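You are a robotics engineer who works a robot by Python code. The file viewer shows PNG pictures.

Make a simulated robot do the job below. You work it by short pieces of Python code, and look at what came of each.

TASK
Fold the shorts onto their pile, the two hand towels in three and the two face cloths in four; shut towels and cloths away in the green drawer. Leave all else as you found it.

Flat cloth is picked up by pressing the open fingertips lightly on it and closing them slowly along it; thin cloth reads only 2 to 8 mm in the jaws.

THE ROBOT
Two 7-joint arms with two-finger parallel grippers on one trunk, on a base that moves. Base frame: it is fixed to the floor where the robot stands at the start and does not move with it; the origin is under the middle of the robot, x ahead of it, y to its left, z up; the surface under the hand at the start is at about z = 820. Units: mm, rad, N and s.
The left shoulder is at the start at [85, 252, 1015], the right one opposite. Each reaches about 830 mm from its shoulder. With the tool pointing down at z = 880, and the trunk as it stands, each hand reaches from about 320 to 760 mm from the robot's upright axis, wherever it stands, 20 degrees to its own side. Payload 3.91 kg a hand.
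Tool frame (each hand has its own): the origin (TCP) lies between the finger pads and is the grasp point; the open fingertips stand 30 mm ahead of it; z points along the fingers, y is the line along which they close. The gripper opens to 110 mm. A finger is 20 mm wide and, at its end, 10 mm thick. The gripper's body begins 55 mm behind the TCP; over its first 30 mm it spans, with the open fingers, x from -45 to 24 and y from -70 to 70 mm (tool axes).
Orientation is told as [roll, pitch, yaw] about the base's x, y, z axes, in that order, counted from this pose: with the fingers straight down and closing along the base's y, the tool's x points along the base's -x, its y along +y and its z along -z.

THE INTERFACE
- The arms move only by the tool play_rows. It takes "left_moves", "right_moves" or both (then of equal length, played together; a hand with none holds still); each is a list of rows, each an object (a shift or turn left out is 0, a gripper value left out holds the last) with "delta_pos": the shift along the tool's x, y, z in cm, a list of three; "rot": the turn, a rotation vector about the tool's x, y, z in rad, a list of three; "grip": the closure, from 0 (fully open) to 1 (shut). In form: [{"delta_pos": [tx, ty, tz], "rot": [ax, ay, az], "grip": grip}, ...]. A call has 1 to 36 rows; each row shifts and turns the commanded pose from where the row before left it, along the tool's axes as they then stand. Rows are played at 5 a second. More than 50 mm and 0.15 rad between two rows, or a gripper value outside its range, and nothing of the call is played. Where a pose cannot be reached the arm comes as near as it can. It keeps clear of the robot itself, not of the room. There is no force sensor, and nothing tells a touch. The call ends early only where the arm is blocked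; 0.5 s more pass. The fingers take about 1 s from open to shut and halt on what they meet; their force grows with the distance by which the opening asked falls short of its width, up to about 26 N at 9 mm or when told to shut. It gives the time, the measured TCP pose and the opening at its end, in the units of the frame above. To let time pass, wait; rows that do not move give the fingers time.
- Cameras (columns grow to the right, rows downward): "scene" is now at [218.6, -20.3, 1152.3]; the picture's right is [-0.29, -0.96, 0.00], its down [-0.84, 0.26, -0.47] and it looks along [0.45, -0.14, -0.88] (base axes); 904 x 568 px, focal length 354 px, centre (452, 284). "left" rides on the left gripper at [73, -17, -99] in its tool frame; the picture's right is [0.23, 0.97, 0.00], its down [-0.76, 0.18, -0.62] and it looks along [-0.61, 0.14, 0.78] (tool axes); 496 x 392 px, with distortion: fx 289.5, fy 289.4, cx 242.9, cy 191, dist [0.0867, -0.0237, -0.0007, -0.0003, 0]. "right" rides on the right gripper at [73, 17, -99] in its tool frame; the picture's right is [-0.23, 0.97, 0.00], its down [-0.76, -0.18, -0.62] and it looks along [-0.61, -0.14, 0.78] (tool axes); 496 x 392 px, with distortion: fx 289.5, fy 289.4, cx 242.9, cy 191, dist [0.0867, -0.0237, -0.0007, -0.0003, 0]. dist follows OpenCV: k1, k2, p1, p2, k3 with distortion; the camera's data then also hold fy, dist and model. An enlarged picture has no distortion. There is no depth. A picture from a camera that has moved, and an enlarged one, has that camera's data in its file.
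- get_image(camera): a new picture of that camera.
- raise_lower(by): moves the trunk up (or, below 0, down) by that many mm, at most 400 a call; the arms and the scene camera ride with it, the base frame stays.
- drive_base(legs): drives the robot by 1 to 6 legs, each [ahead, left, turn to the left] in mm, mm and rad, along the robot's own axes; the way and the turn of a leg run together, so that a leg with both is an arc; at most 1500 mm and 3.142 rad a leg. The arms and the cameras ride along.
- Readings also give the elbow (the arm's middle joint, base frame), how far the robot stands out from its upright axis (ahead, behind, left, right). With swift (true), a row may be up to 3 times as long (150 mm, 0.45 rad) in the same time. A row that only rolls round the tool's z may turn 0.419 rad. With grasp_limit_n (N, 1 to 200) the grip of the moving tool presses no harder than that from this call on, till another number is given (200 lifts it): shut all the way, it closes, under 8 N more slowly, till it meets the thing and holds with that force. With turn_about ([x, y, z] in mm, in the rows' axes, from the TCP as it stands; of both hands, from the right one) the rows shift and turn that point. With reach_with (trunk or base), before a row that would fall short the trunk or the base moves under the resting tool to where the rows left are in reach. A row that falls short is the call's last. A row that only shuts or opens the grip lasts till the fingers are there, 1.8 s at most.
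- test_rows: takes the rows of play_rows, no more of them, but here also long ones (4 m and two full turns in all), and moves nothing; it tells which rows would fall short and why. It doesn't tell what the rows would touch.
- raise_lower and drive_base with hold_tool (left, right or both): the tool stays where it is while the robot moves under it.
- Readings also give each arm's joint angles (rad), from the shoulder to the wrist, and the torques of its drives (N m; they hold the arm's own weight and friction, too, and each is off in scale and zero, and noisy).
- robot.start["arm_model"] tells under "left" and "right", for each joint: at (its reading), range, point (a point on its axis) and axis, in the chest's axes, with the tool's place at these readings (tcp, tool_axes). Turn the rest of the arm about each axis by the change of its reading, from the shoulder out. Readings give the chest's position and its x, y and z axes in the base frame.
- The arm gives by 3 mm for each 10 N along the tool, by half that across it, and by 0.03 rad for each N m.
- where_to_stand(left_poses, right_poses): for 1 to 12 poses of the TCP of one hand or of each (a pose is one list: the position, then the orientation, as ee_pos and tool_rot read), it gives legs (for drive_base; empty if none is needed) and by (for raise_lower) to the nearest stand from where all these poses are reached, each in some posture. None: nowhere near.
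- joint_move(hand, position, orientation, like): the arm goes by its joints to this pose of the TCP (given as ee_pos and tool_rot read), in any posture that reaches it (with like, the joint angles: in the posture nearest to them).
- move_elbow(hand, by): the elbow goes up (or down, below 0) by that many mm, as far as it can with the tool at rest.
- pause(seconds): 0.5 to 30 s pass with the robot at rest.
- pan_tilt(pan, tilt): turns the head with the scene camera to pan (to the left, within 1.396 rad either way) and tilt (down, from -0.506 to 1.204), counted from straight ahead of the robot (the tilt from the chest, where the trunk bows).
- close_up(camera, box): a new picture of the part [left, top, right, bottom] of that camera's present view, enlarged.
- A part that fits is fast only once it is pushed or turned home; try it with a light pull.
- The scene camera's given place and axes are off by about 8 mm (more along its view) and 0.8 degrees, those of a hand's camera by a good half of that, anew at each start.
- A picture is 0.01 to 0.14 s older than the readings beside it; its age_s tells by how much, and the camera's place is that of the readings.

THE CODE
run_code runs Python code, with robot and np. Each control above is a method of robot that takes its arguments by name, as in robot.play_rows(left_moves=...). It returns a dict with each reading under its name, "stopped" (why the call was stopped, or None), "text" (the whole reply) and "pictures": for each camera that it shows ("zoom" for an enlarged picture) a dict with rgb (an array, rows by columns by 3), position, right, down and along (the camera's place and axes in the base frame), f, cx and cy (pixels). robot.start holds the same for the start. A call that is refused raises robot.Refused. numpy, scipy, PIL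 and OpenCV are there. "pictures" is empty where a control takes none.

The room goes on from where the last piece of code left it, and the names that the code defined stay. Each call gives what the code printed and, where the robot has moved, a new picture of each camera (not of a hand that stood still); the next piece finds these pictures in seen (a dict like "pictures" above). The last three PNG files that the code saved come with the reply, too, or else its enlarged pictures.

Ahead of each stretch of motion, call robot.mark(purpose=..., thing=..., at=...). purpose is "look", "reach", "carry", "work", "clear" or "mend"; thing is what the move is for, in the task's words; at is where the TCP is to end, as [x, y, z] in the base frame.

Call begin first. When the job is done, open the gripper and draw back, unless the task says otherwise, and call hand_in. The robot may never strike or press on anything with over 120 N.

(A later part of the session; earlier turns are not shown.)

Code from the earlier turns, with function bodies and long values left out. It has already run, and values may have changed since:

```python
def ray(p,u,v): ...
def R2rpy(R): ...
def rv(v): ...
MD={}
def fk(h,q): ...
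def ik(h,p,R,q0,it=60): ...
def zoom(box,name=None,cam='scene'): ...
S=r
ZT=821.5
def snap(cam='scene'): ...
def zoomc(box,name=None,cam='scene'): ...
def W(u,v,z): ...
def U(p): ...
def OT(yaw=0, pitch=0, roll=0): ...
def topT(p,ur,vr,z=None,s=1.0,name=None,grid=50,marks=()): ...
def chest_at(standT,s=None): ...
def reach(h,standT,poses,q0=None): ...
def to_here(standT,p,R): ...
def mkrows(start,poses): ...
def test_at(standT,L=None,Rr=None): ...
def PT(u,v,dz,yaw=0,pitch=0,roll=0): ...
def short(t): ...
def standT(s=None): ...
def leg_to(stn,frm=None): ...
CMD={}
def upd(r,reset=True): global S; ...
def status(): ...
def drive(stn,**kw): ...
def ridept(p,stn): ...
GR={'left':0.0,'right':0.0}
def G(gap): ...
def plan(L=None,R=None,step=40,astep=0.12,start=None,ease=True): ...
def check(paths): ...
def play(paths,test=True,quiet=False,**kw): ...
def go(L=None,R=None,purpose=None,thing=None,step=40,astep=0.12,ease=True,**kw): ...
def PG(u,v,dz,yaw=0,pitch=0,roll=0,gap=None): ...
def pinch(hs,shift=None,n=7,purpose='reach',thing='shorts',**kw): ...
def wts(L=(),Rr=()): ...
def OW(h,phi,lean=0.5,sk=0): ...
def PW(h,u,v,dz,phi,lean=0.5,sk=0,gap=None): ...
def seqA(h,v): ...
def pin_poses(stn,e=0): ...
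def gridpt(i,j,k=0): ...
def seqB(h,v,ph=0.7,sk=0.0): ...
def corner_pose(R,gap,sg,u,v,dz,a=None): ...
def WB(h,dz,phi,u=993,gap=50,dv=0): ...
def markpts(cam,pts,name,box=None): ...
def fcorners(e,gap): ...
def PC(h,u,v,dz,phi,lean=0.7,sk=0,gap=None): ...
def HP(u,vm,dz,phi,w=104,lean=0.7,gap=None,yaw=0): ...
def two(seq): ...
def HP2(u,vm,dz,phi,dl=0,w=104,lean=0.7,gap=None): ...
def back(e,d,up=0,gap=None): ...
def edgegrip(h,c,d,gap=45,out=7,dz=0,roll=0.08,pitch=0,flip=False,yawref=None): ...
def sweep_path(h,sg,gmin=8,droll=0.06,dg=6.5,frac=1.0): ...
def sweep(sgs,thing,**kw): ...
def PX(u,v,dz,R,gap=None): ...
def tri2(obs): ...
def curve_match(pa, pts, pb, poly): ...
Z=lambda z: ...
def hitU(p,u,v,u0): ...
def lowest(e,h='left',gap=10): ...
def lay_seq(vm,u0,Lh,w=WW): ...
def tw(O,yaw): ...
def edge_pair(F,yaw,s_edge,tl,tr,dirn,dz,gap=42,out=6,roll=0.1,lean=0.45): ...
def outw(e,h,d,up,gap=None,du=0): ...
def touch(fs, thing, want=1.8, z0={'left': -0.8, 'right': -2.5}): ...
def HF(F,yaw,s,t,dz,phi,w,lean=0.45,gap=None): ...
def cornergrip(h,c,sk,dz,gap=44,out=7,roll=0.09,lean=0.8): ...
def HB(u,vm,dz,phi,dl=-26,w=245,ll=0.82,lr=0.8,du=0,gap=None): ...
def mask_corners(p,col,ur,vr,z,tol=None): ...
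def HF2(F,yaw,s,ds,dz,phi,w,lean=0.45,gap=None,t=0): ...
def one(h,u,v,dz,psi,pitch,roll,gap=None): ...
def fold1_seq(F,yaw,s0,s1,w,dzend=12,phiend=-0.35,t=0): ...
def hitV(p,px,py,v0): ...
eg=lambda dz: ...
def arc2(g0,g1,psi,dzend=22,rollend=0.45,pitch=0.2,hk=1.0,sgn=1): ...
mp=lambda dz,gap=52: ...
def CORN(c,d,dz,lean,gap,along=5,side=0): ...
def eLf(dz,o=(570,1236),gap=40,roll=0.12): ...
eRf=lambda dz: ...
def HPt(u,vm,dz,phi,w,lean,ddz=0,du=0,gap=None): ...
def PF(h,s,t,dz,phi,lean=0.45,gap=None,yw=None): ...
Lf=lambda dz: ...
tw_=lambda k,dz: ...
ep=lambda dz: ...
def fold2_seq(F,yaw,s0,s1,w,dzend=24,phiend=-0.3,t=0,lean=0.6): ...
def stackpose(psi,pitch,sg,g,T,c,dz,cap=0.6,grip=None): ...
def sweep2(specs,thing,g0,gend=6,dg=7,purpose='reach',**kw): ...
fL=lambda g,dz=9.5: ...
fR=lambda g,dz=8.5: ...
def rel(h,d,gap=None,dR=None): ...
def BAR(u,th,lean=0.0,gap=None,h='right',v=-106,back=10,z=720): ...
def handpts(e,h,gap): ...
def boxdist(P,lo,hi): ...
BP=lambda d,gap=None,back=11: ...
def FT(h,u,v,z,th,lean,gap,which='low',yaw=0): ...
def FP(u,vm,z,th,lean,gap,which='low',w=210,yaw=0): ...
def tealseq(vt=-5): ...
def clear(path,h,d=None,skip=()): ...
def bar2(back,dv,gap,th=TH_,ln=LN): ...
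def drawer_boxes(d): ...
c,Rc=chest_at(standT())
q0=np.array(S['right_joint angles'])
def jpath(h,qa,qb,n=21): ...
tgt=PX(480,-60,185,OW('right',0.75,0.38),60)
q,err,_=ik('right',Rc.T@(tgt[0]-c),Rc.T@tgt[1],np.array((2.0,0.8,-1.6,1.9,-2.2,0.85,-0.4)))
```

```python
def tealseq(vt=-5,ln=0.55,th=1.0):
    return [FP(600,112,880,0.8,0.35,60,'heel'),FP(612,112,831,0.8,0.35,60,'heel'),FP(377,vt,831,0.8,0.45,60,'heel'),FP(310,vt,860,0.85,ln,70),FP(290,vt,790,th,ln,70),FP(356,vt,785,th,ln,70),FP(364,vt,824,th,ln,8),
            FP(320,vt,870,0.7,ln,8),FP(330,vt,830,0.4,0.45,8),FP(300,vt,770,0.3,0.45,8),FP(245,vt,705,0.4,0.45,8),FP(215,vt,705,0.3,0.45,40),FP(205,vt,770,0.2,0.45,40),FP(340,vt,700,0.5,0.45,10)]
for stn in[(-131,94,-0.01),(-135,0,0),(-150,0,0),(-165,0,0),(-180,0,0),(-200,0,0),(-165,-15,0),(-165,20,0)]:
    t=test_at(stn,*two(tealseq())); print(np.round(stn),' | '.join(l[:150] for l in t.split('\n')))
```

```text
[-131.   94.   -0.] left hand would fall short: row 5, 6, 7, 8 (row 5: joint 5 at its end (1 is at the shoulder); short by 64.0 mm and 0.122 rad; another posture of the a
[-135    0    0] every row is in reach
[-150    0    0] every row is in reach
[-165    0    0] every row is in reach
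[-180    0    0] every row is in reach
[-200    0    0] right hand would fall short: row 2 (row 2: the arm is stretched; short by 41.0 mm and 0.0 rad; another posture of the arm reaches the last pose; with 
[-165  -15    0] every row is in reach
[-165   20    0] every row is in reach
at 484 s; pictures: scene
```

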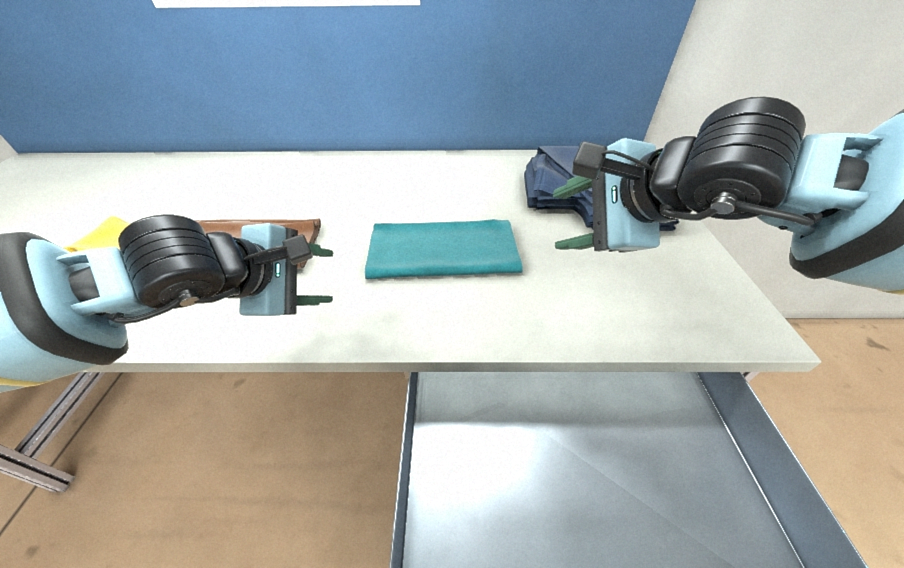

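```python
VT=-36; WW=196
def tealseq(vt=VT,ln=0.45,th=1.0):
    f=lambda *a,**k:FP(*a,w=WW,**k)
    return [f(600,112,880,0.8,0.35,60,'heel'),f(612,112,831,0.8,0.35,60,'heel'),f(377,vt,831,0.8,0.45,60,'heel'),f(310,vt,860,0.85,ln,70),f(290,vt,785,th,ln,70),f(352,vt,780,th,ln,70),f(359,vt,824,th,ln,8),
            f(320,vt,870,0.7,ln,8),f(320,vt,830,0.45,ln,8),f(300,vt,770,0.35,ln,8),f(245,vt,705,0.4,ln,8),f(215,vt,705,0.3,ln,40),f(205,vt,770,0.2,ln,40),f(330,vt,700,0.5,ln,10)]
sq=tealseq()
for i,e in enumerate(sq): print(i,clear([e[0]],'left',skip=('bar','legL','legR','right')))
for stn in[(-150,-25,0),(-165,-10,0),(-135,-40,0),(-165,-40,0),(-135,-10,0)]:
    t=test_at(stn,*two(sq)); print(np.round(stn),' | '.join(l[:150] for l in t.split('\n')))
```

```text
0 {'front': 442, 'left': 145, 'floor': 223, 'table': 57}
1 {'front': 426, 'left': 106, 'floor': 187, 'table': 8}
2 {'front': 224, 'left': 75, 'floor': 142, 'table': 8}
3 {'front': 182, 'left': 92, 'floor': 162, 'table': 65}
4 {'front': 101, 'left': 18, 'floor': 86, 'table': 42}
5 {'front': 133, 'left': 15, 'floor': 81, 'table': 15}
6 {'front': 140, 'left': 27, 'floor': 111, 'table': 5}
7 {'front': 183, 'left': 92, 'floor': 172, 'table': 64}
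8 {'front': 183, 'left': 74, 'floor': 134, 'table': 32}
9 {'front': 149, 'left': 28, 'floor': 74, 'table': 33}
10 {'front': 69, 'left': 0, 'floor': 9, 'table': 77}
11 {'front': 69, 'left': 6, 'floor': 10, 'table': 84}
12 {'front': 85, 'left': 40, 'floor': 76, 'table': 89}
13 {'front': 143, 'left': 0, 'floor': 3, 'table': 5}
[-150  -25    0] left hand would fall short: row 5, 6, 7 (row 5: joint 5 at its end (1 is at the shoulder); short by 55.0 mm and 0.105 rad; another posture of the arm 
[-165  -10    0] left hand would fall short: row 5, 6, 7 (row 5: joint 5 at its end (1 is at the shoulder); short by 54.0 mm and 0.087 rad; another posture of the arm 
[-135  -40    0] left hand would fall short: row 5 (row 5: joint 5 at its end (1 is at the shoulder); short by 40.0 mm and 0.07 rad; another posture of the arm reaches | right hand would fall short: row 5, 6, 7 (row 5: joint 5 at its end (1 is at the shoulder); short by 56.0 mm and 0.105 rad; another posture of the arm
[-165  -40    0] right hand would fall short: row 5, 6 (row 5: joint 5 at its end (1 is at the shoulder); short by 36.0 mm and 0.07 rad; another posture of the arm rea
[-135  -10    0] left hand would fall short: row 5, 6, 7 (row 5: joint 5 at its end (1 is at the shoulder); short by 65.0 mm and 0.122 rad; another posture of the arm
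at 484 s; pictures: scene
```

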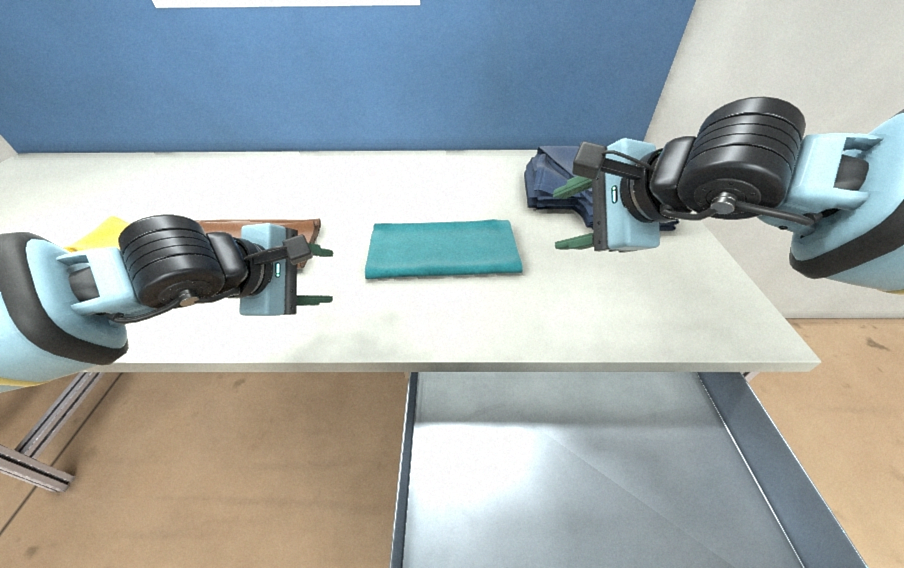

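```python
VT=-104; WW=200
def tealseq(vt=VT,ln=0.65,th=1.15):
    f=lambda *a,**k:FP(*a,w=WW,**k)
    return [f(300,vt,850,0.95,ln,85),f(290,vt,785,th,ln,85),f(352,vt,780,th,ln,85),f(359,vt,822,th,ln,8),
            f(320,vt,870,0.7,ln,8),f(320,vt,830,0.45,ln,8),f(300,vt,770,0.3,ln,8),f(245,vt,708,0.3,ln,8),f(215,vt,708,0.25,ln,40),f(205,vt,770,0.2,ln,40)]
sq=tealseq()
for i,e in enumerate(sq): print(i,clear([e[0]],'left',skip=('bar','legL','legR','right')))
Rpark=PX(330,-260,110,OW('right',0.8,0.55),70)
for psi_,pt in((0,0.7),(np.pi,-0.7)):
  sl=[PG(560,140,70,(psi_+np.pi/2)/2,pt*0.6,0,90),PG(618,112,40,psi_+0.045,pt,0,100),PG(618,112,9,psi_+0.045,pt,0,100),PG(500,0,9,psi_,pt*0.7,0,100),PG(385,VT,9,psi_,pt*0.4,0,100),PG(385,VT+20,60,psi_,pt*0.4,0,100),PX(340,-10,70,OW('left',0.7,0.55),85)]
  for stn in[(-160,-104,0),(-145,-104,0),(-175,-104,0)]:
    t=test_at(stn,sl+[e[0] for e in sq],[Rpark]*len(sl)+[e[1] for e in sq]); print(psi_,np.round(stn),' | '.join(l[:170] for l in t.split('\n')))
```

```text
0 {'front': 164, 'left': 102, 'floor': 150, 'table': 68}
1 {'front': 80, 'left': 44, 'floor': 85, 'table': 54}
2 {'front': 116, 'left': 43, 'floor': 80, 'table': 17}
3 {'front': 114, 'left': 45, 'floor': 90, 'table': 3}
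4 {'front': 183, 'left': 108, 'floor': 170, 'table': 62}
5 {'front': 183, 'left': 95, 'floor': 132, 'table': 31}
6 {'front': 154, 'left': 65, 'floor': 73, 'table': 13}
7 {'front': 83, 'left': 28, 'floor': 11, 'table': 68}
8 {'front': 76, 'left': 32, 'floor': 12, 'table': 79}
9 {'front': 84, 'left': 71, 'floor': 74, 'table': 83}
0 [-160 -104    0] every row is in reach
0 [-145 -104    0] every row is in reach
0 [-175 -104    0] every row is in reach
3.141592653589793 [-160 -104    0] every row is in reach
3.141592653589793 [-145 -104    0] every row is in reach
3.141592653589793 [-175 -104    0] every row is in reach
at 484 s; pictures: scene
```

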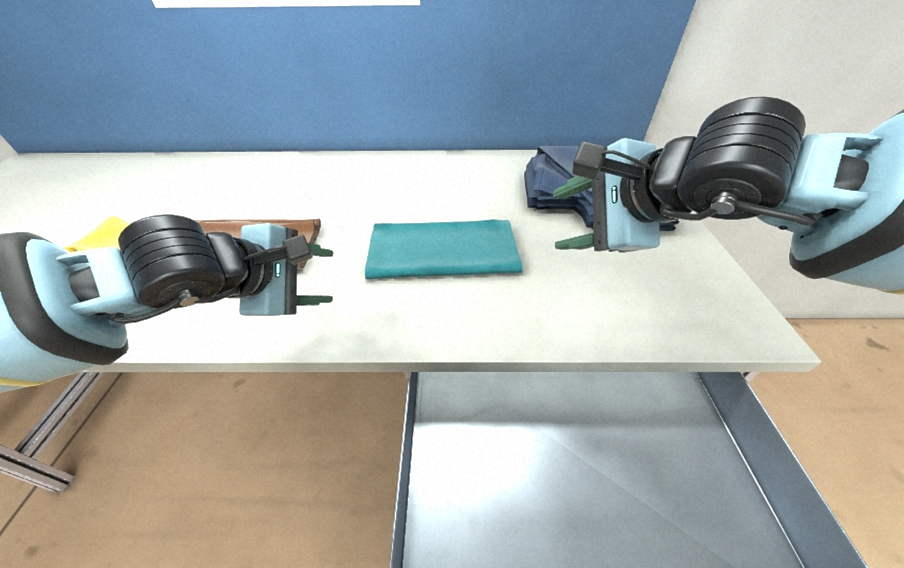

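```python
stn=(-160,-104,0.0)
robot.mark(purpose='reach',thing='teal hand towel',at=ridept(CMD['left'][0],stn).tolist())
drive(stn)
p=snap('scene'); print(mask_corners(p,'teal',(480,800),(-100,300),ZT+14))
sl=lambda u,v,dz,psi,pt:PG(u,v,dz,psi,pt,0,100)
L=[PG(540,120,80,0.7,0.35,0.1,90),sl(618,112,42,0.045,0.7)]
R=[PX(400,-270,150,OW('right',0.8,0.5),70),PX(335,-290,115,OW('right',0.9,0.6),85)]
print(lowest(sl(618,112,9,0.045,0.7),'left',100))
go(L,R,purpose='reach',thing='teal hand towel',step=[45,30],astep=0.14)
markpts('left',fcorners(sl(618,112,12,0.045,0.7),100),'left.png')
```

```text
t 487.1 stand [-162.481 -108.508   -0.003] stopped None
left tip [439.3  94.1 911.7] gap 59.4 dev [0. 0. 0.] q [1.733, 0.993, -1.297, 2.007, -2.187, 0.934, -0.585] tq [14.18, 2.74, 9.12, 1.63, -0.52, -0.64, -0.03]
right tip [ 452.  -255.6 1006. ] gap 60.0 dev [0. 0. 0.] q [2.119, 0.873, -1.487, 1.951, -1.977, 0.977, -0.525] tq [17.79, -0.32, 12.6, -0.23, -0.28, -0.95, 0.21]
{'NL': array([606., 299.]), 'NR': array([555. , -39.5]), 'FL': array([714. , 268.5]), 'FR': array([723. , -24.5])}
[  9.   65.   45.1 118.7]
t 490.8 stand [-162.493 -108.708   -0.003] stopped None
left tip [617.6 111.5 869.6] gap 100.5 dev [-0.4 -0.5 -0.4] q [1.981, 0.464, -1.637, 1.115, -2.142, 0.937, -2.227] tq [20.45, 1.26, 7.04, 0.46, -0.64, -0.54, -0.03]
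right tip [ 334.6 -289.7  936.9] gap 84.6 dev [-0.3  0.3  0.5] q [1.784, 1.29, -1.48, 2.372, -2.36, 0.585, -0.438] tq [12.04, 1.76, 10.99, 2.29, -0.08, -0.95, 0.1]
at 491 s; pictures: scene, right, left, left.png
```

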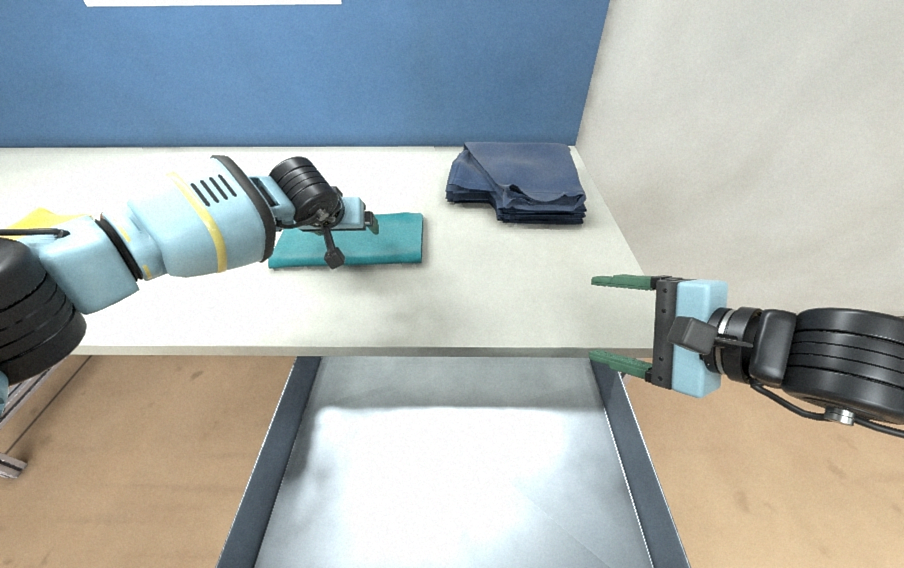

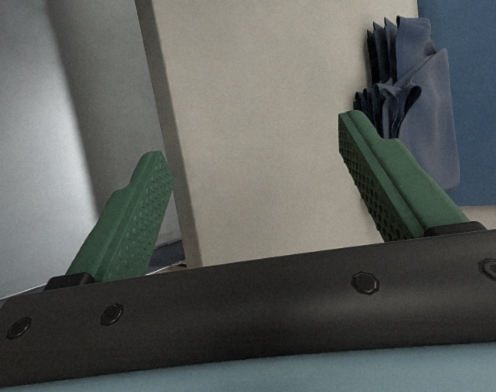

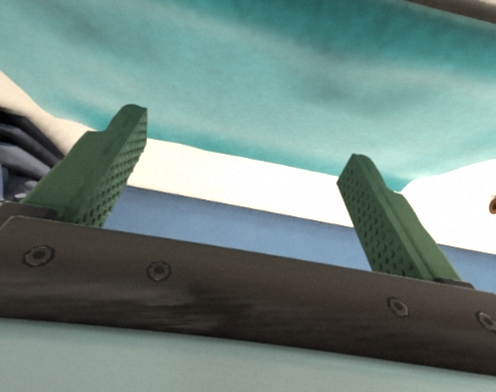

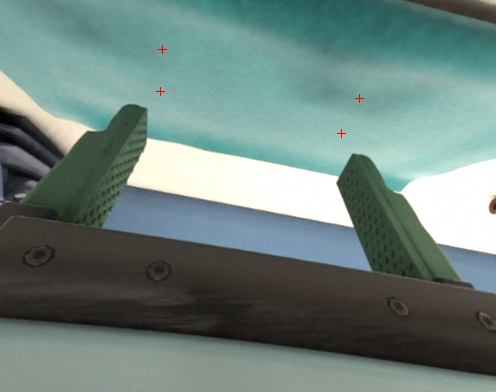

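```python
def sl(u,v,dz,psi,pt,gap=100):
    R=OT(psi,pt,0); return (W(u,v,ZT+dz)-R@np.array([10*np.sign(pt),0,30]),R,G(gap))
print(check(plan([sl(628,112,9,0.045,0.72)],None)))
go([sl(628,112,20,0.045,0.72),sl(628,112,9,0.045,0.72)],None,purpose='reach',thing='teal hand towel',step=[14,5])
```

```text
every row is in reach
t 492.1 stand [-162.493 -108.708   -0.003] stopped None
left tip [635.5 112.3 838.8] gap 100.5 dev [ 0.1 -0.1  1.8] q [1.927, 0.393, -1.642, 0.96, -2.147, 0.846, -2.271] tq [19.46, 0.97, 6.24, 0.56, -0.45, -0.48, -0.03]
right tip [ 334.3 -289.8  937.1] gap 84.6 dev [-0.6  0.2  0.7] q [1.785, 1.29, -1.48, 2.372, -2.358, 0.586, -0.44] tq [10.74, 1.97, 10.93, 2.12, -0.26, -1.13, 0.24]
at 492 s; pictures: scene, left
```

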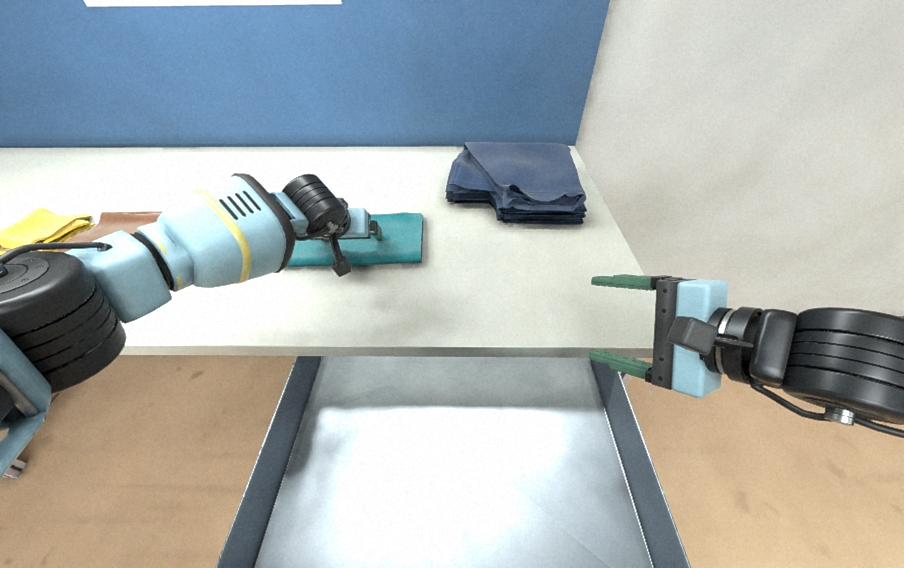

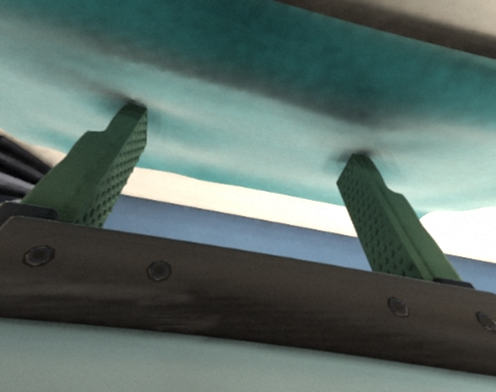

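```python
L=[sl(575,100,9,0.04,0.62),sl(505,10,8.7,0.02,0.45),sl(455,-90,8.4,0.0,0.3),sl(440,VT,8.3,0.0,0.26)]
go(L,None,purpose='carry',thing='teal hand towel',step=[20,28,26,16])
p=snap('scene'); topT(p,(280,620),(-320,110),z=ZT+14,s=2,name='t.png')
```

```text
t 495.1 stand [-162.493 -108.708   -0.003] stopped None
left tip [ 449.9 -103.8  833.8] gap 100.2 dev [0.2 0.  1.4] q [1.969, 0.14, -1.611, 1.278, -1.902, 1.386, -1.963] tq [17.24, -0.56, 7.14, 1.56, 0.06, -0.14, -0.07]
right tip [ 334.3 -289.7  937. ] gap 84.6 dev [-0.6  0.3  0.6] q [1.784, 1.29, -1.48, 2.372, -2.358, 0.586, -0.44] tq [11.12, 3.03, 10.87, 2.27, -0.18, -1.06, 0.15]
at 495 s; pictures: scene, left, t.png
```

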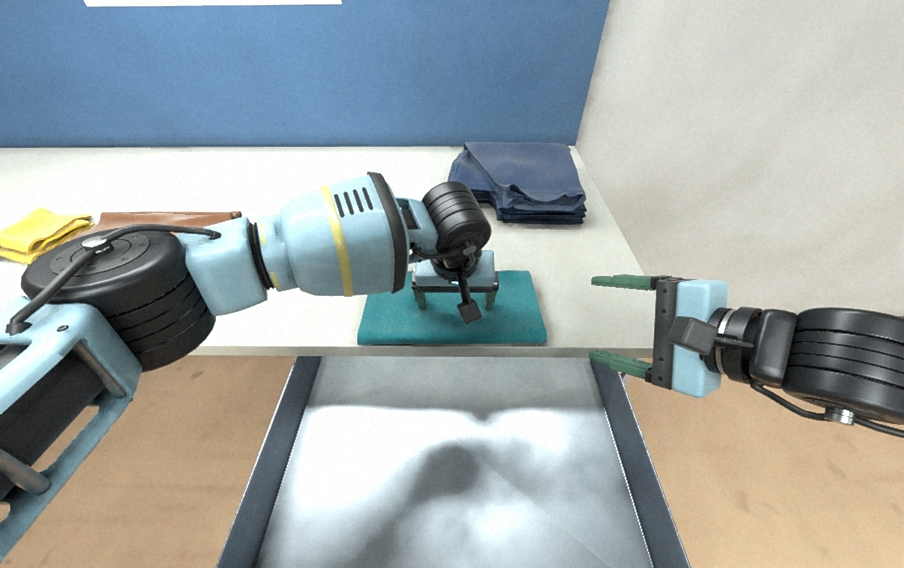

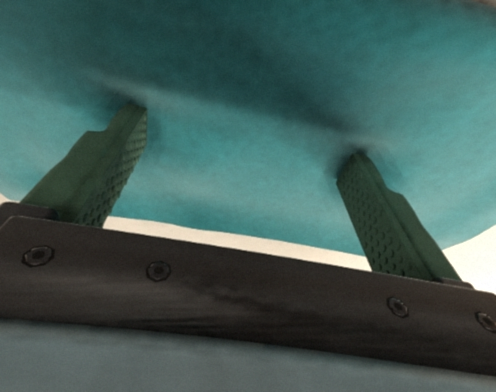

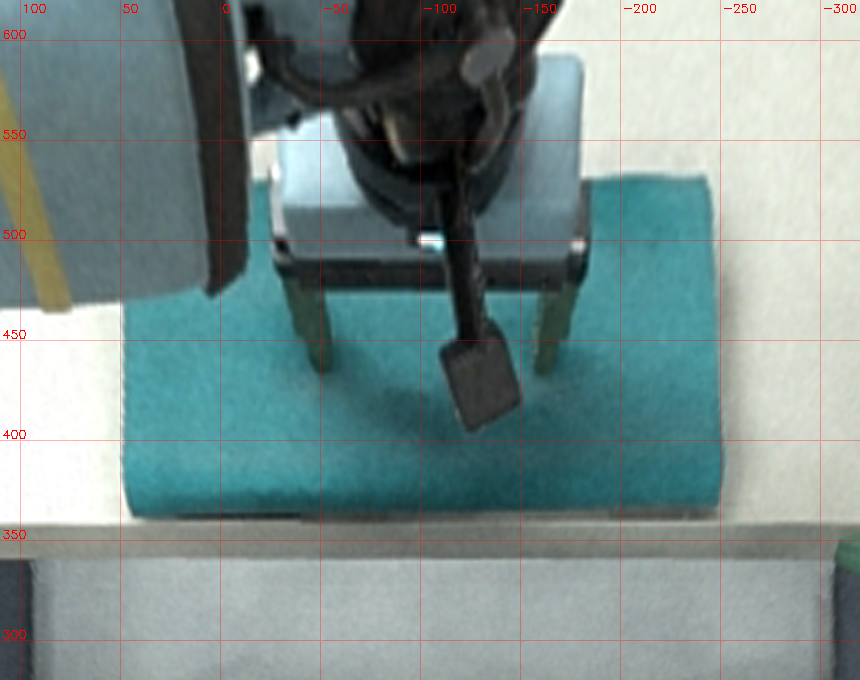

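```python
LN2=0.65; TH2=1.15; VM=-101
L=[sl(415,VT,8.3,0.0,0.2),sl(389,VT,8.3,0.0,0.15)]
R=[FT('right',275,-240,850,1.0,LN2,88),FT('right',262,VM-WW/2-10,790,TH2,LN2,88)]
go(L,R,purpose='carry',thing='teal hand towel',step=[30,22])
zoom([330,270,600,410],'z.png')
```

```text
t 497.4 stand [-162.493 -108.708   -0.003] stopped None
left tip [ 399.2 -104.3  832.9] gap 100.2 dev [ 0.2 -0.3  1.6] q [1.972, 0.182, -1.611, 1.414, -1.806, 1.449, -1.89] tq [16.3, 0.45, 6.96, 1.06, 0.19, -0.09, -0.05]
right tip [ 279.6 -212.2  829.8] gap 88.5 dev [-0.3 -1.3 -0.3] q [0.419, 0.714, -0.531, 2.365, -2.854, 0.611, -1.026] tq [6.21, 4.09, 6.41, 9.19, -0.1, -1.39, 0.26]
at 498 s; pictures: scene, right, left, z.png
```

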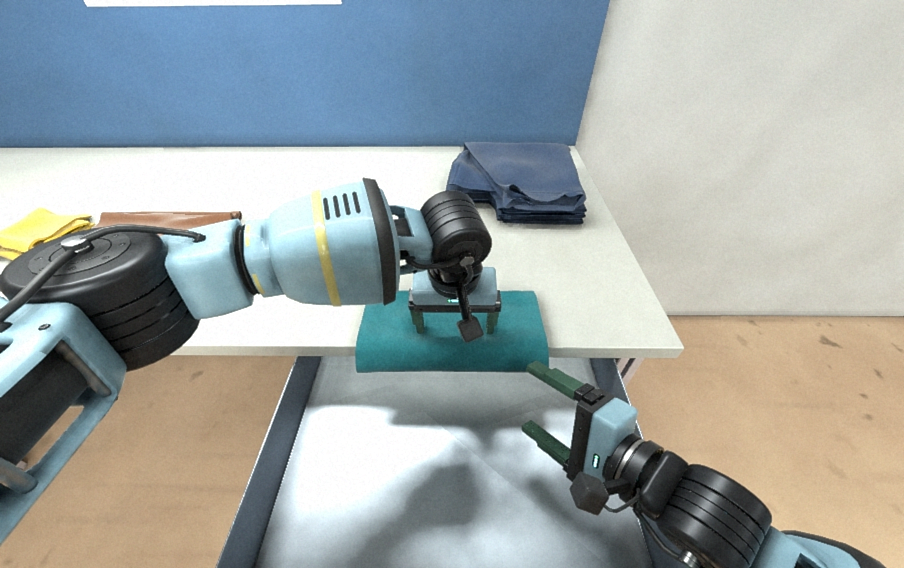

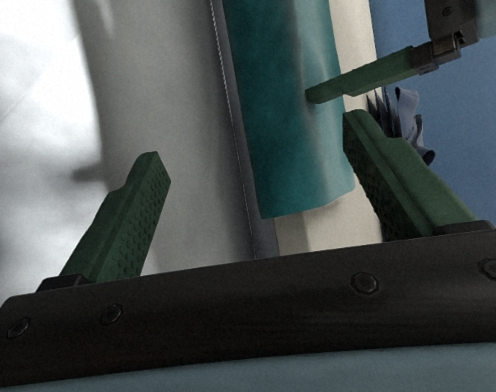

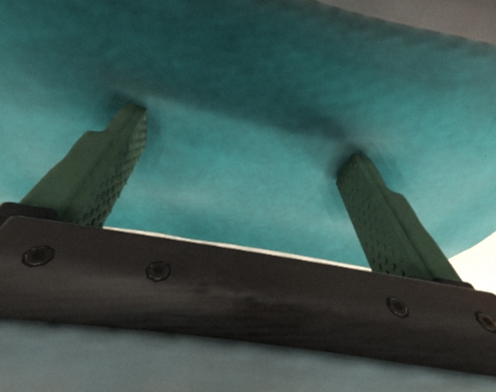

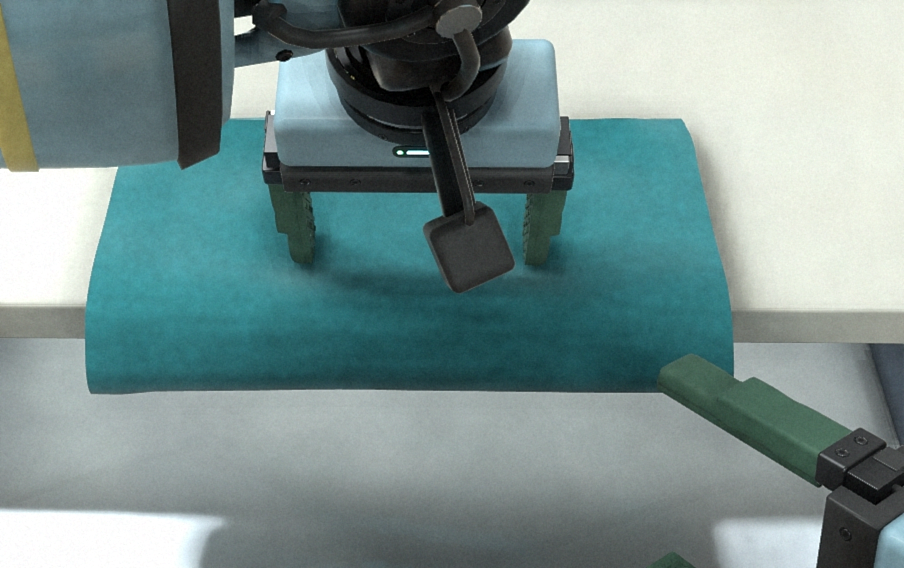

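```python
zs=zoomc([330,270,600,410],None); pr=snap('right')
print(tri2([(zs,732,389),(pr,262,218)]))
for nm,p_,px in(('scene',zs,(600,390)),('right',pr,(240,128))):
    o,d_=ray(p_,*px); o=U(o); d_=U(d_); print(nm,o.round(),[ (u_,round(float(o[2]+d_[2]*(u_-o[0])/d_[0]),1)) for u_ in(310,320,330,340,350,368)])
print('table lower edge via right cam',hitU(pr,279,235,368).round(1),'upper',hitU(pr,307,235,368).round(1))
zoom([190,120,380,270],'right.png','right')
```

```text
(array([ 341.1, -255.4,  794.4]), [array([1. , 0.1]), array([-0.1, -0.5])])
scene [  39. -111. 1288.] [(310, 843.8), (320, 827.4), (330, 811.0), (340, 794.6), (350, 778.2), (368, 748.6)]
right [ 154. -231.  901.] [(310, 807.6), (320, 801.6), (330, 795.6), (340, 789.6), (350, 783.7), (368, 772.9)]
table lower edge via right cam [ 368.  -274.6  792.4] upper [ 368.  -275.9  816.3]
at 498 s; pictures: right.png
```

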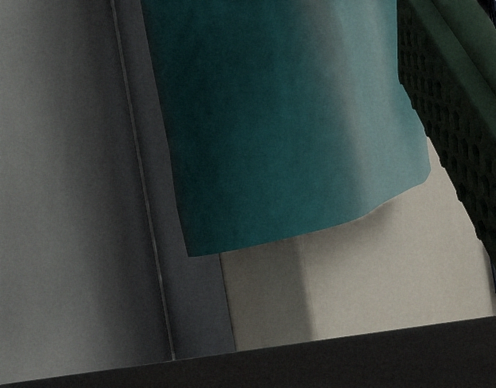

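```python
def scoop(h,v,th=TH2,ln=LN2,zl=757,ui=386):
    f=lambda u,z,g:FT(h,u,v,z,th,ln,g)
    return [f(310,zl,100),f(ui,zl,100),f(ui-6,zl+10,100),f(361,zl+26,92),f(358,803,66),f(358,819,34)]
Rs=scoop('right',-200)
pp=plan(None,Rs,step=[25,20,9,12,12,10]); print(check(pp)); print(clear(pp['right'],'right'))
go(None,Rs[:2],purpose='reach',thing='teal hand towel',step=[25,18])
zoom([430,290,660,440],'z.png')
```

```text
every row is in reach
{'front': 70, 'left': 351, 'right': 40, 'floor': 57, 'table': 3, 'bar': 176, 'legR': 147, 'legL': 255}
t 499.5 stand [-162.493 -108.708   -0.003] stopped None
left tip [ 399.  -104.3  832.8] gap 100.2 dev [ 0.1 -0.3  1.5] q [1.974, 0.182, -1.609, 1.414, -1.805, 1.45, -1.89] tq [16.41, -0.28, 6.72, 1.57, 0.13, -0.1, -0.04]
right tip [ 406.4 -200.   803.1] gap 99.6 dev [-0.  -0.   0.5] q [0.724, 0.51, -0.546, 1.932, -2.522, 0.579, -1.367] tq [11.14, 2.33, 7.18, 9.39, 0.15, -1.3, 0.17]
at 500 s; pictures: scene, right, z.png
```

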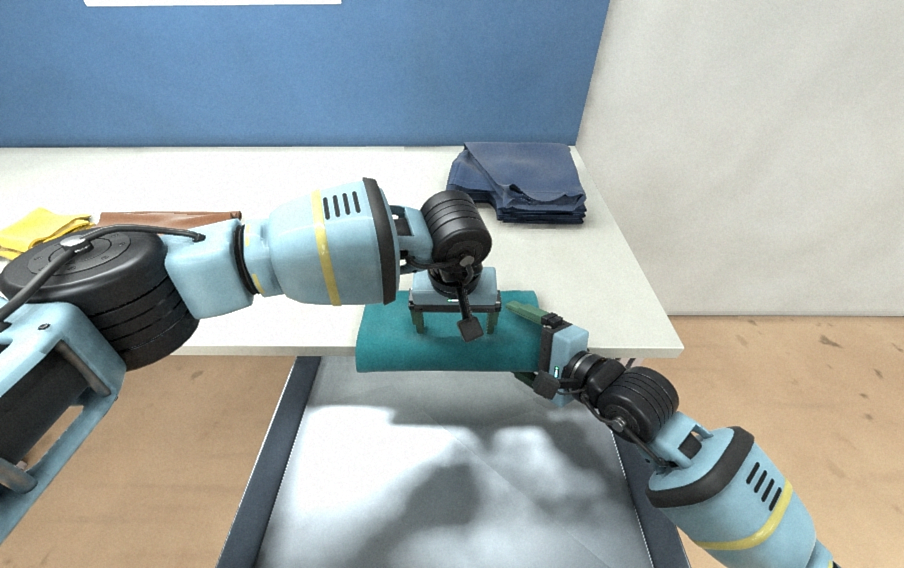

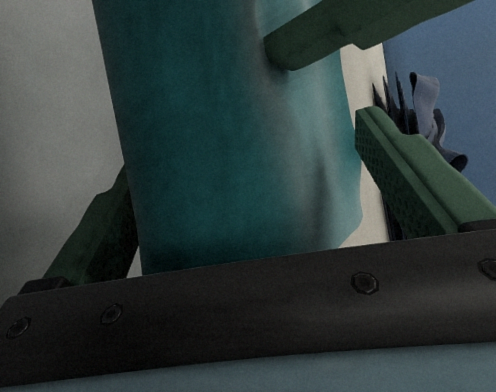

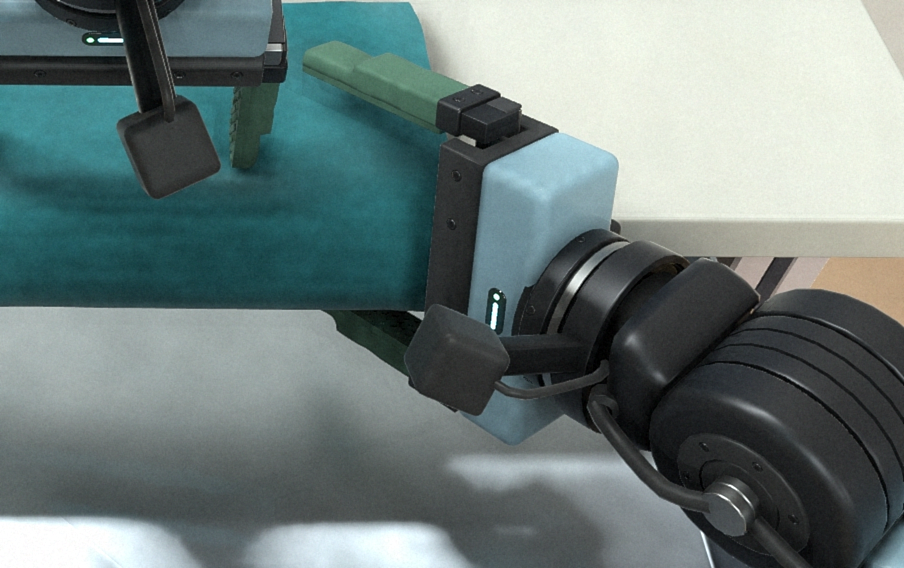

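```python
fin=FT('right',358,-200,821,TH2,LN2,9); fin=(fin[0],fin[1],1.0)
go(None,Rs[2:]+[fin,fin],purpose='reach',thing='teal hand towel',step=[9,12,12,10,6,6],grasp_limit_n=15)
zoom([340,270,660,440],'z.png')
```

```text
t 504.0 stand [-162.493 -108.708   -0.003] stopped None
left tip [ 398.8 -104.4  832.9] gap 100.2 dev [-0.1 -0.4  1.6] q [1.972, 0.182, -1.609, 1.414, -1.805, 1.45, -1.89] tq [16.28, -0.59, 7.26, 1.08, 0.07, 0.01, -0.06]
right tip [ 359.4 -200.1  826.3] gap 8.7 dev [-0.5 -0.1  0.9] q [0.597, 0.527, -0.485, 2.129, -2.613, 0.656, -1.297] tq [7.91, 2.95, 6.4, 7.83, 0.05, -0.9, 0.16]
at 504 s; pictures: scene, right, z.png
```

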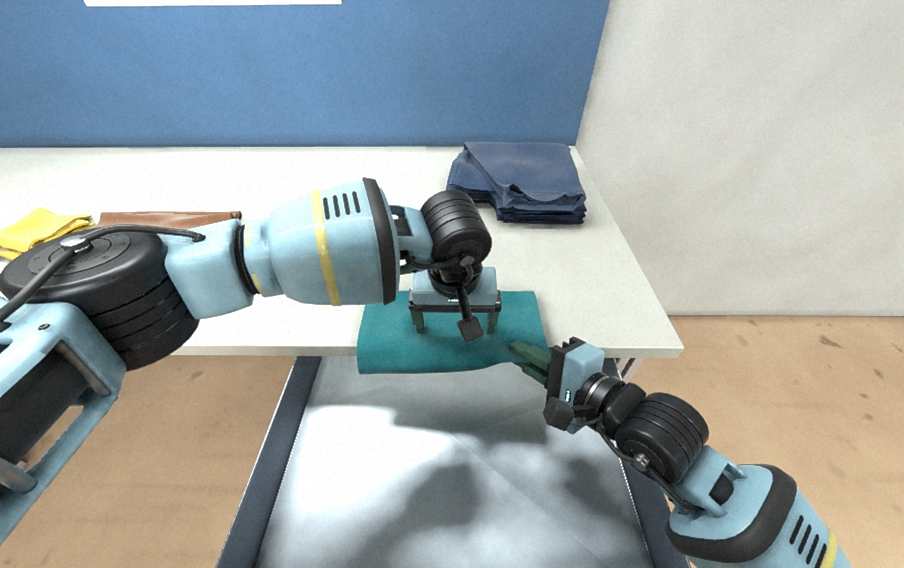

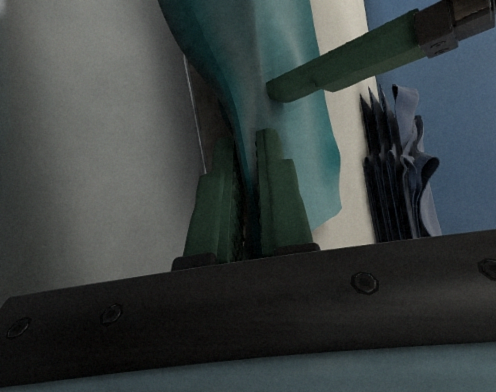

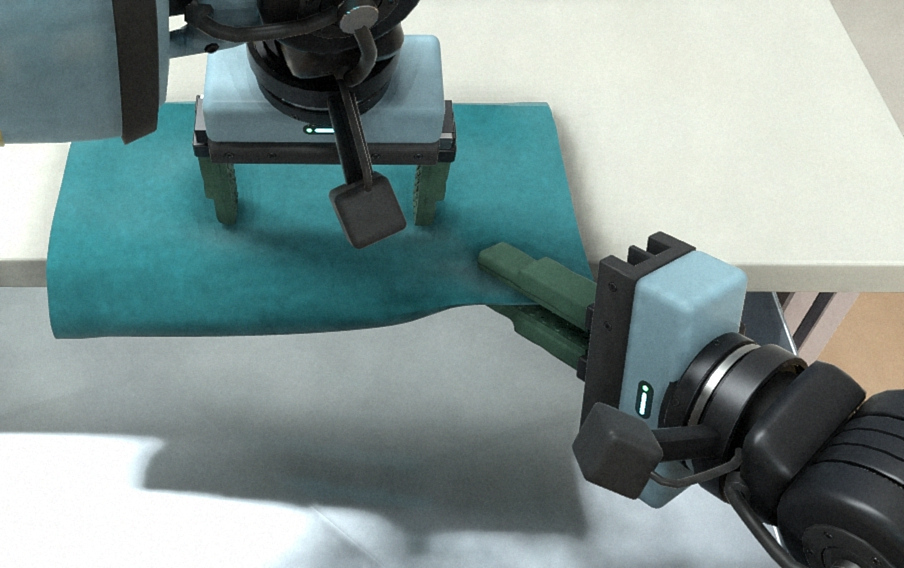

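```python
Ls=scoop('left',-4)
pre=[sl(389,VT+8,42,0.05,0.15),PX(345,-20,85,rv([0,0,-0.75])@OW('left',0.45,0.3),100),FT('left',285,25,835,1.0,LN2,100),FT('left',280,5,775,TH2,LN2,100)]
pp=plan(pre+Ls[:2],None,step=[20,40,40,35,25,18],astep=0.14); print(check(pp)); print(clear(pp['left'][3:],'left'))
print(check(plan(pre+Ls,None)))
robot.mark(purpose='reach',thing='teal hand towel',at=Ls[1][0].tolist()); play(pp)
zoom([260,270,640,440],'z.png')
```

```text
every row is in reach
{'front': 70, 'left': 36, 'right': 249, 'floor': 57, 'table': 3, 'bar': 184, 'legR': 260, 'legL': 153}
every row is in reach
t 509.4 stand [-162.493 -108.708   -0.003] stopped None
left tip [406.5  -3.7 802.6] gap 100.5 dev [ 0.1  0.4 -0.1] q [0.77, 0.6, -0.625, 1.929, -2.538, 0.51, -1.257] tq [10.0, 4.31, 5.62, 7.32, -0.24, -1.08, -0.05]
right tip [ 359.5 -200.1  826.1] gap 8.4 dev [-0.3 -0.1  0.9] q [0.599, 0.527, -0.485, 2.129, -2.609, 0.661, -1.295] tq [8.46, 3.06, 5.76, 7.61, 0.09, -0.68, 0.14]
at 509 s; pictures: scene, left, z.png
```

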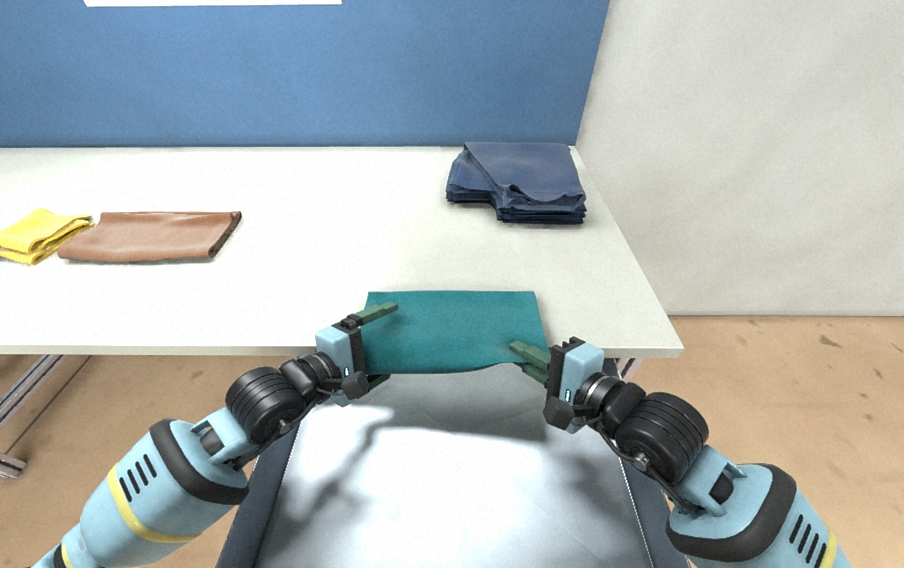

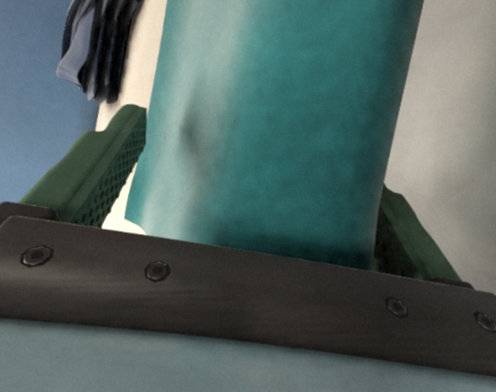

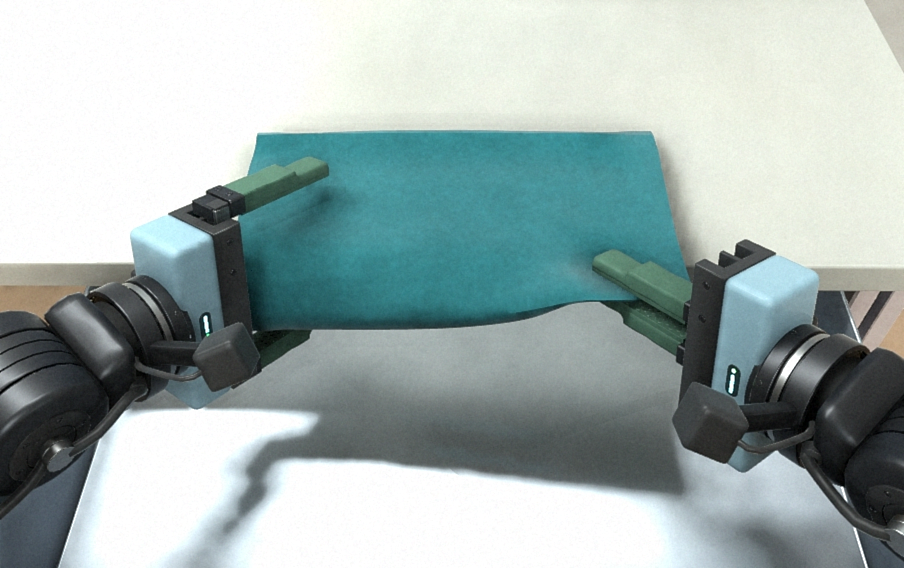

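```python
fin=FT('left',358,-4,821,TH2,LN2,9); fin=(fin[0],fin[1],1.0)
go(Ls[2:]+[fin,fin],None,purpose='reach',thing='teal hand towel',step=[9,12,12,10,6,6],grasp_limit_n=15)
zoom([260,270,640,440],'z.png'); zoom([150,190,260,280],'z2.png')
```

```text
t 513.9 stand [-162.493 -108.708   -0.003] stopped None
left tip [359.1  -4.5 826.5] gap 9.0 dev [-0.7 -0.4  1.2] q [0.639, 0.623, -0.546, 2.131, -2.632, 0.602, -1.189] tq [7.53, 4.29, 4.48, 5.72, -0.23, -0.73, 0.01]
right tip [ 359.5 -200.2  826.1] gap 8.4 dev [-0.3 -0.2  0.9] q [0.599, 0.527, -0.487, 2.129, -2.609, 0.66, -1.295] tq [8.41, 2.87, 6.09, 7.71, 0.11, -0.65, 0.22]
at 514 s; pictures: scene, left, z.png, z2.png
```

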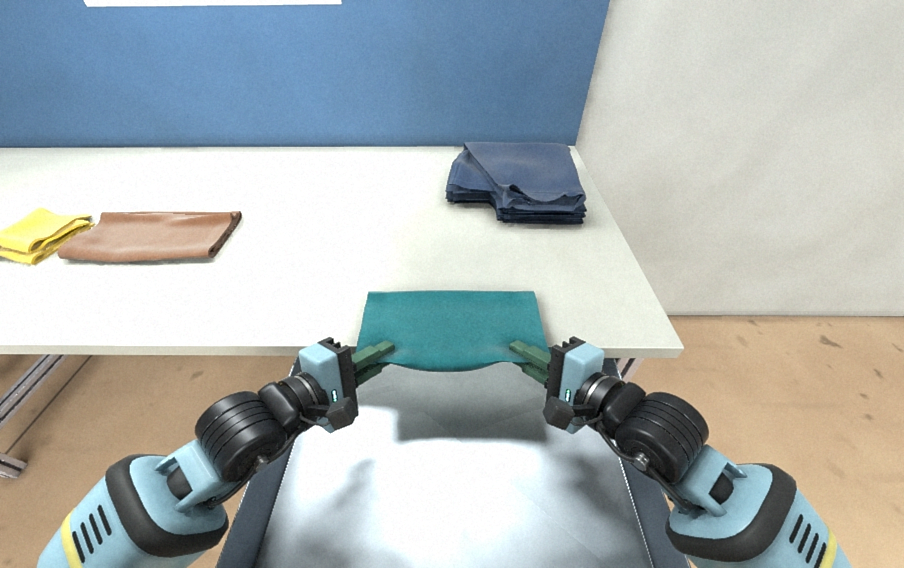

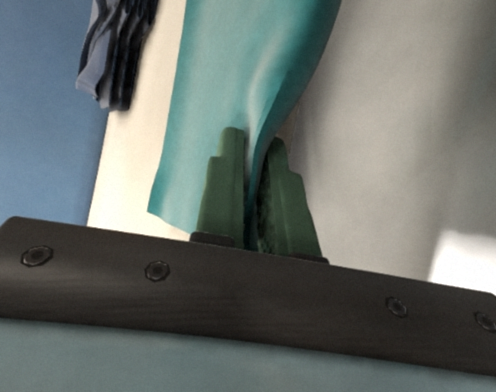

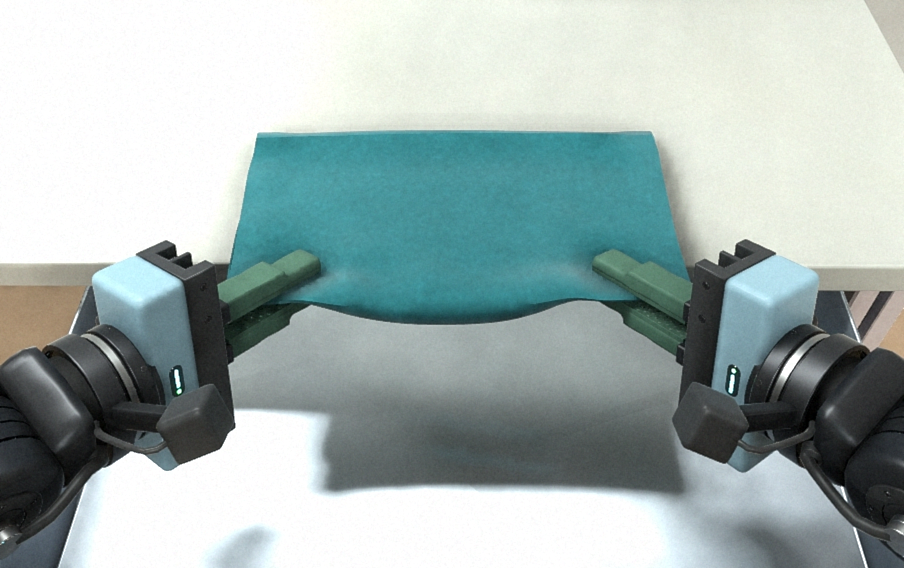

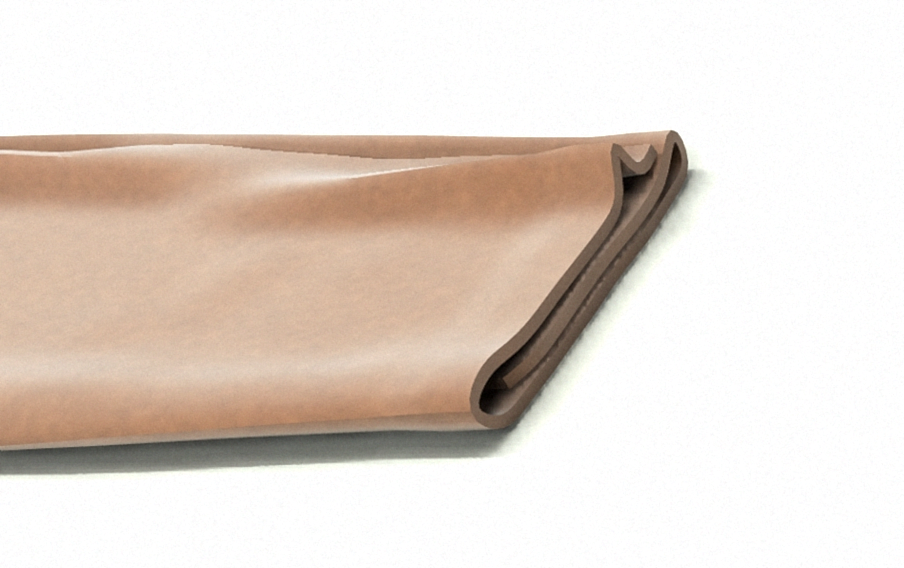

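```python
VM=-102; WH=197
def CP(u,z,th,gap=None,vm=None,w=None,ln=LN2):
    vm=VM if vm is None else vm; w=WH if w is None else w
    return [PX(u,vm+s*w/2,z-ZT,OW(h,th,ln),gap) for h,s in(('left',1),('right',-1))]
off=[CP(345,850,1.0),CP(318,885,0.75),CP(298,892,0.55),CP(303,860,0.45),CP(318,826,0.42)]
lay=[CP(304,795,0.42),CP(268,752,0.45),CP(232,720,0.45),CP(212,708,0.42)]
pp=plan(*two(off+lay),step=25); print(check(pp)); print(clear(pp['left'][2:],'left'),clear(pp['right'][2:],'right'))
go(*two(off),purpose='carry',thing='teal hand towel',step=[16,20,16,22,20])
zoom([290,270,610,480],'z.png')
```

```text
every row is in reach
{'front': 33, 'left': 25, 'right': 356, 'floor': 10, 'table': 37, 'bar': 114, 'legR': 227, 'legL': 80} {'front': 33, 'left': 352, 'right': 29, 'floor': 10, 'table': 37, 'bar': 113, 'legR': 78, 'legL': 223}
t 516.5 stand [-162.493 -108.708   -0.003] stopped None
left tip [318.2  -4.  825.7] gap 7.8 dev [ 0.2 -0.4 -0.4] q [0.908, 0.614, -0.534, 2.131, -2.135, 1.306, -0.862] tq [11.88, 3.8, 5.18, 5.63, -0.07, -0.76, 0.05]
right tip [ 318.2 -200.8  825.9] gap 8.1 dev [ 0.2 -0.3 -0.2] q [0.853, 0.494, -0.45, 2.133, -2.208, 1.41, -0.915] tq [12.85, 1.95, 7.66, 7.87, 0.21, -1.03, 0.29]
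at 517 s; pictures: scene, right, left, z.png
```

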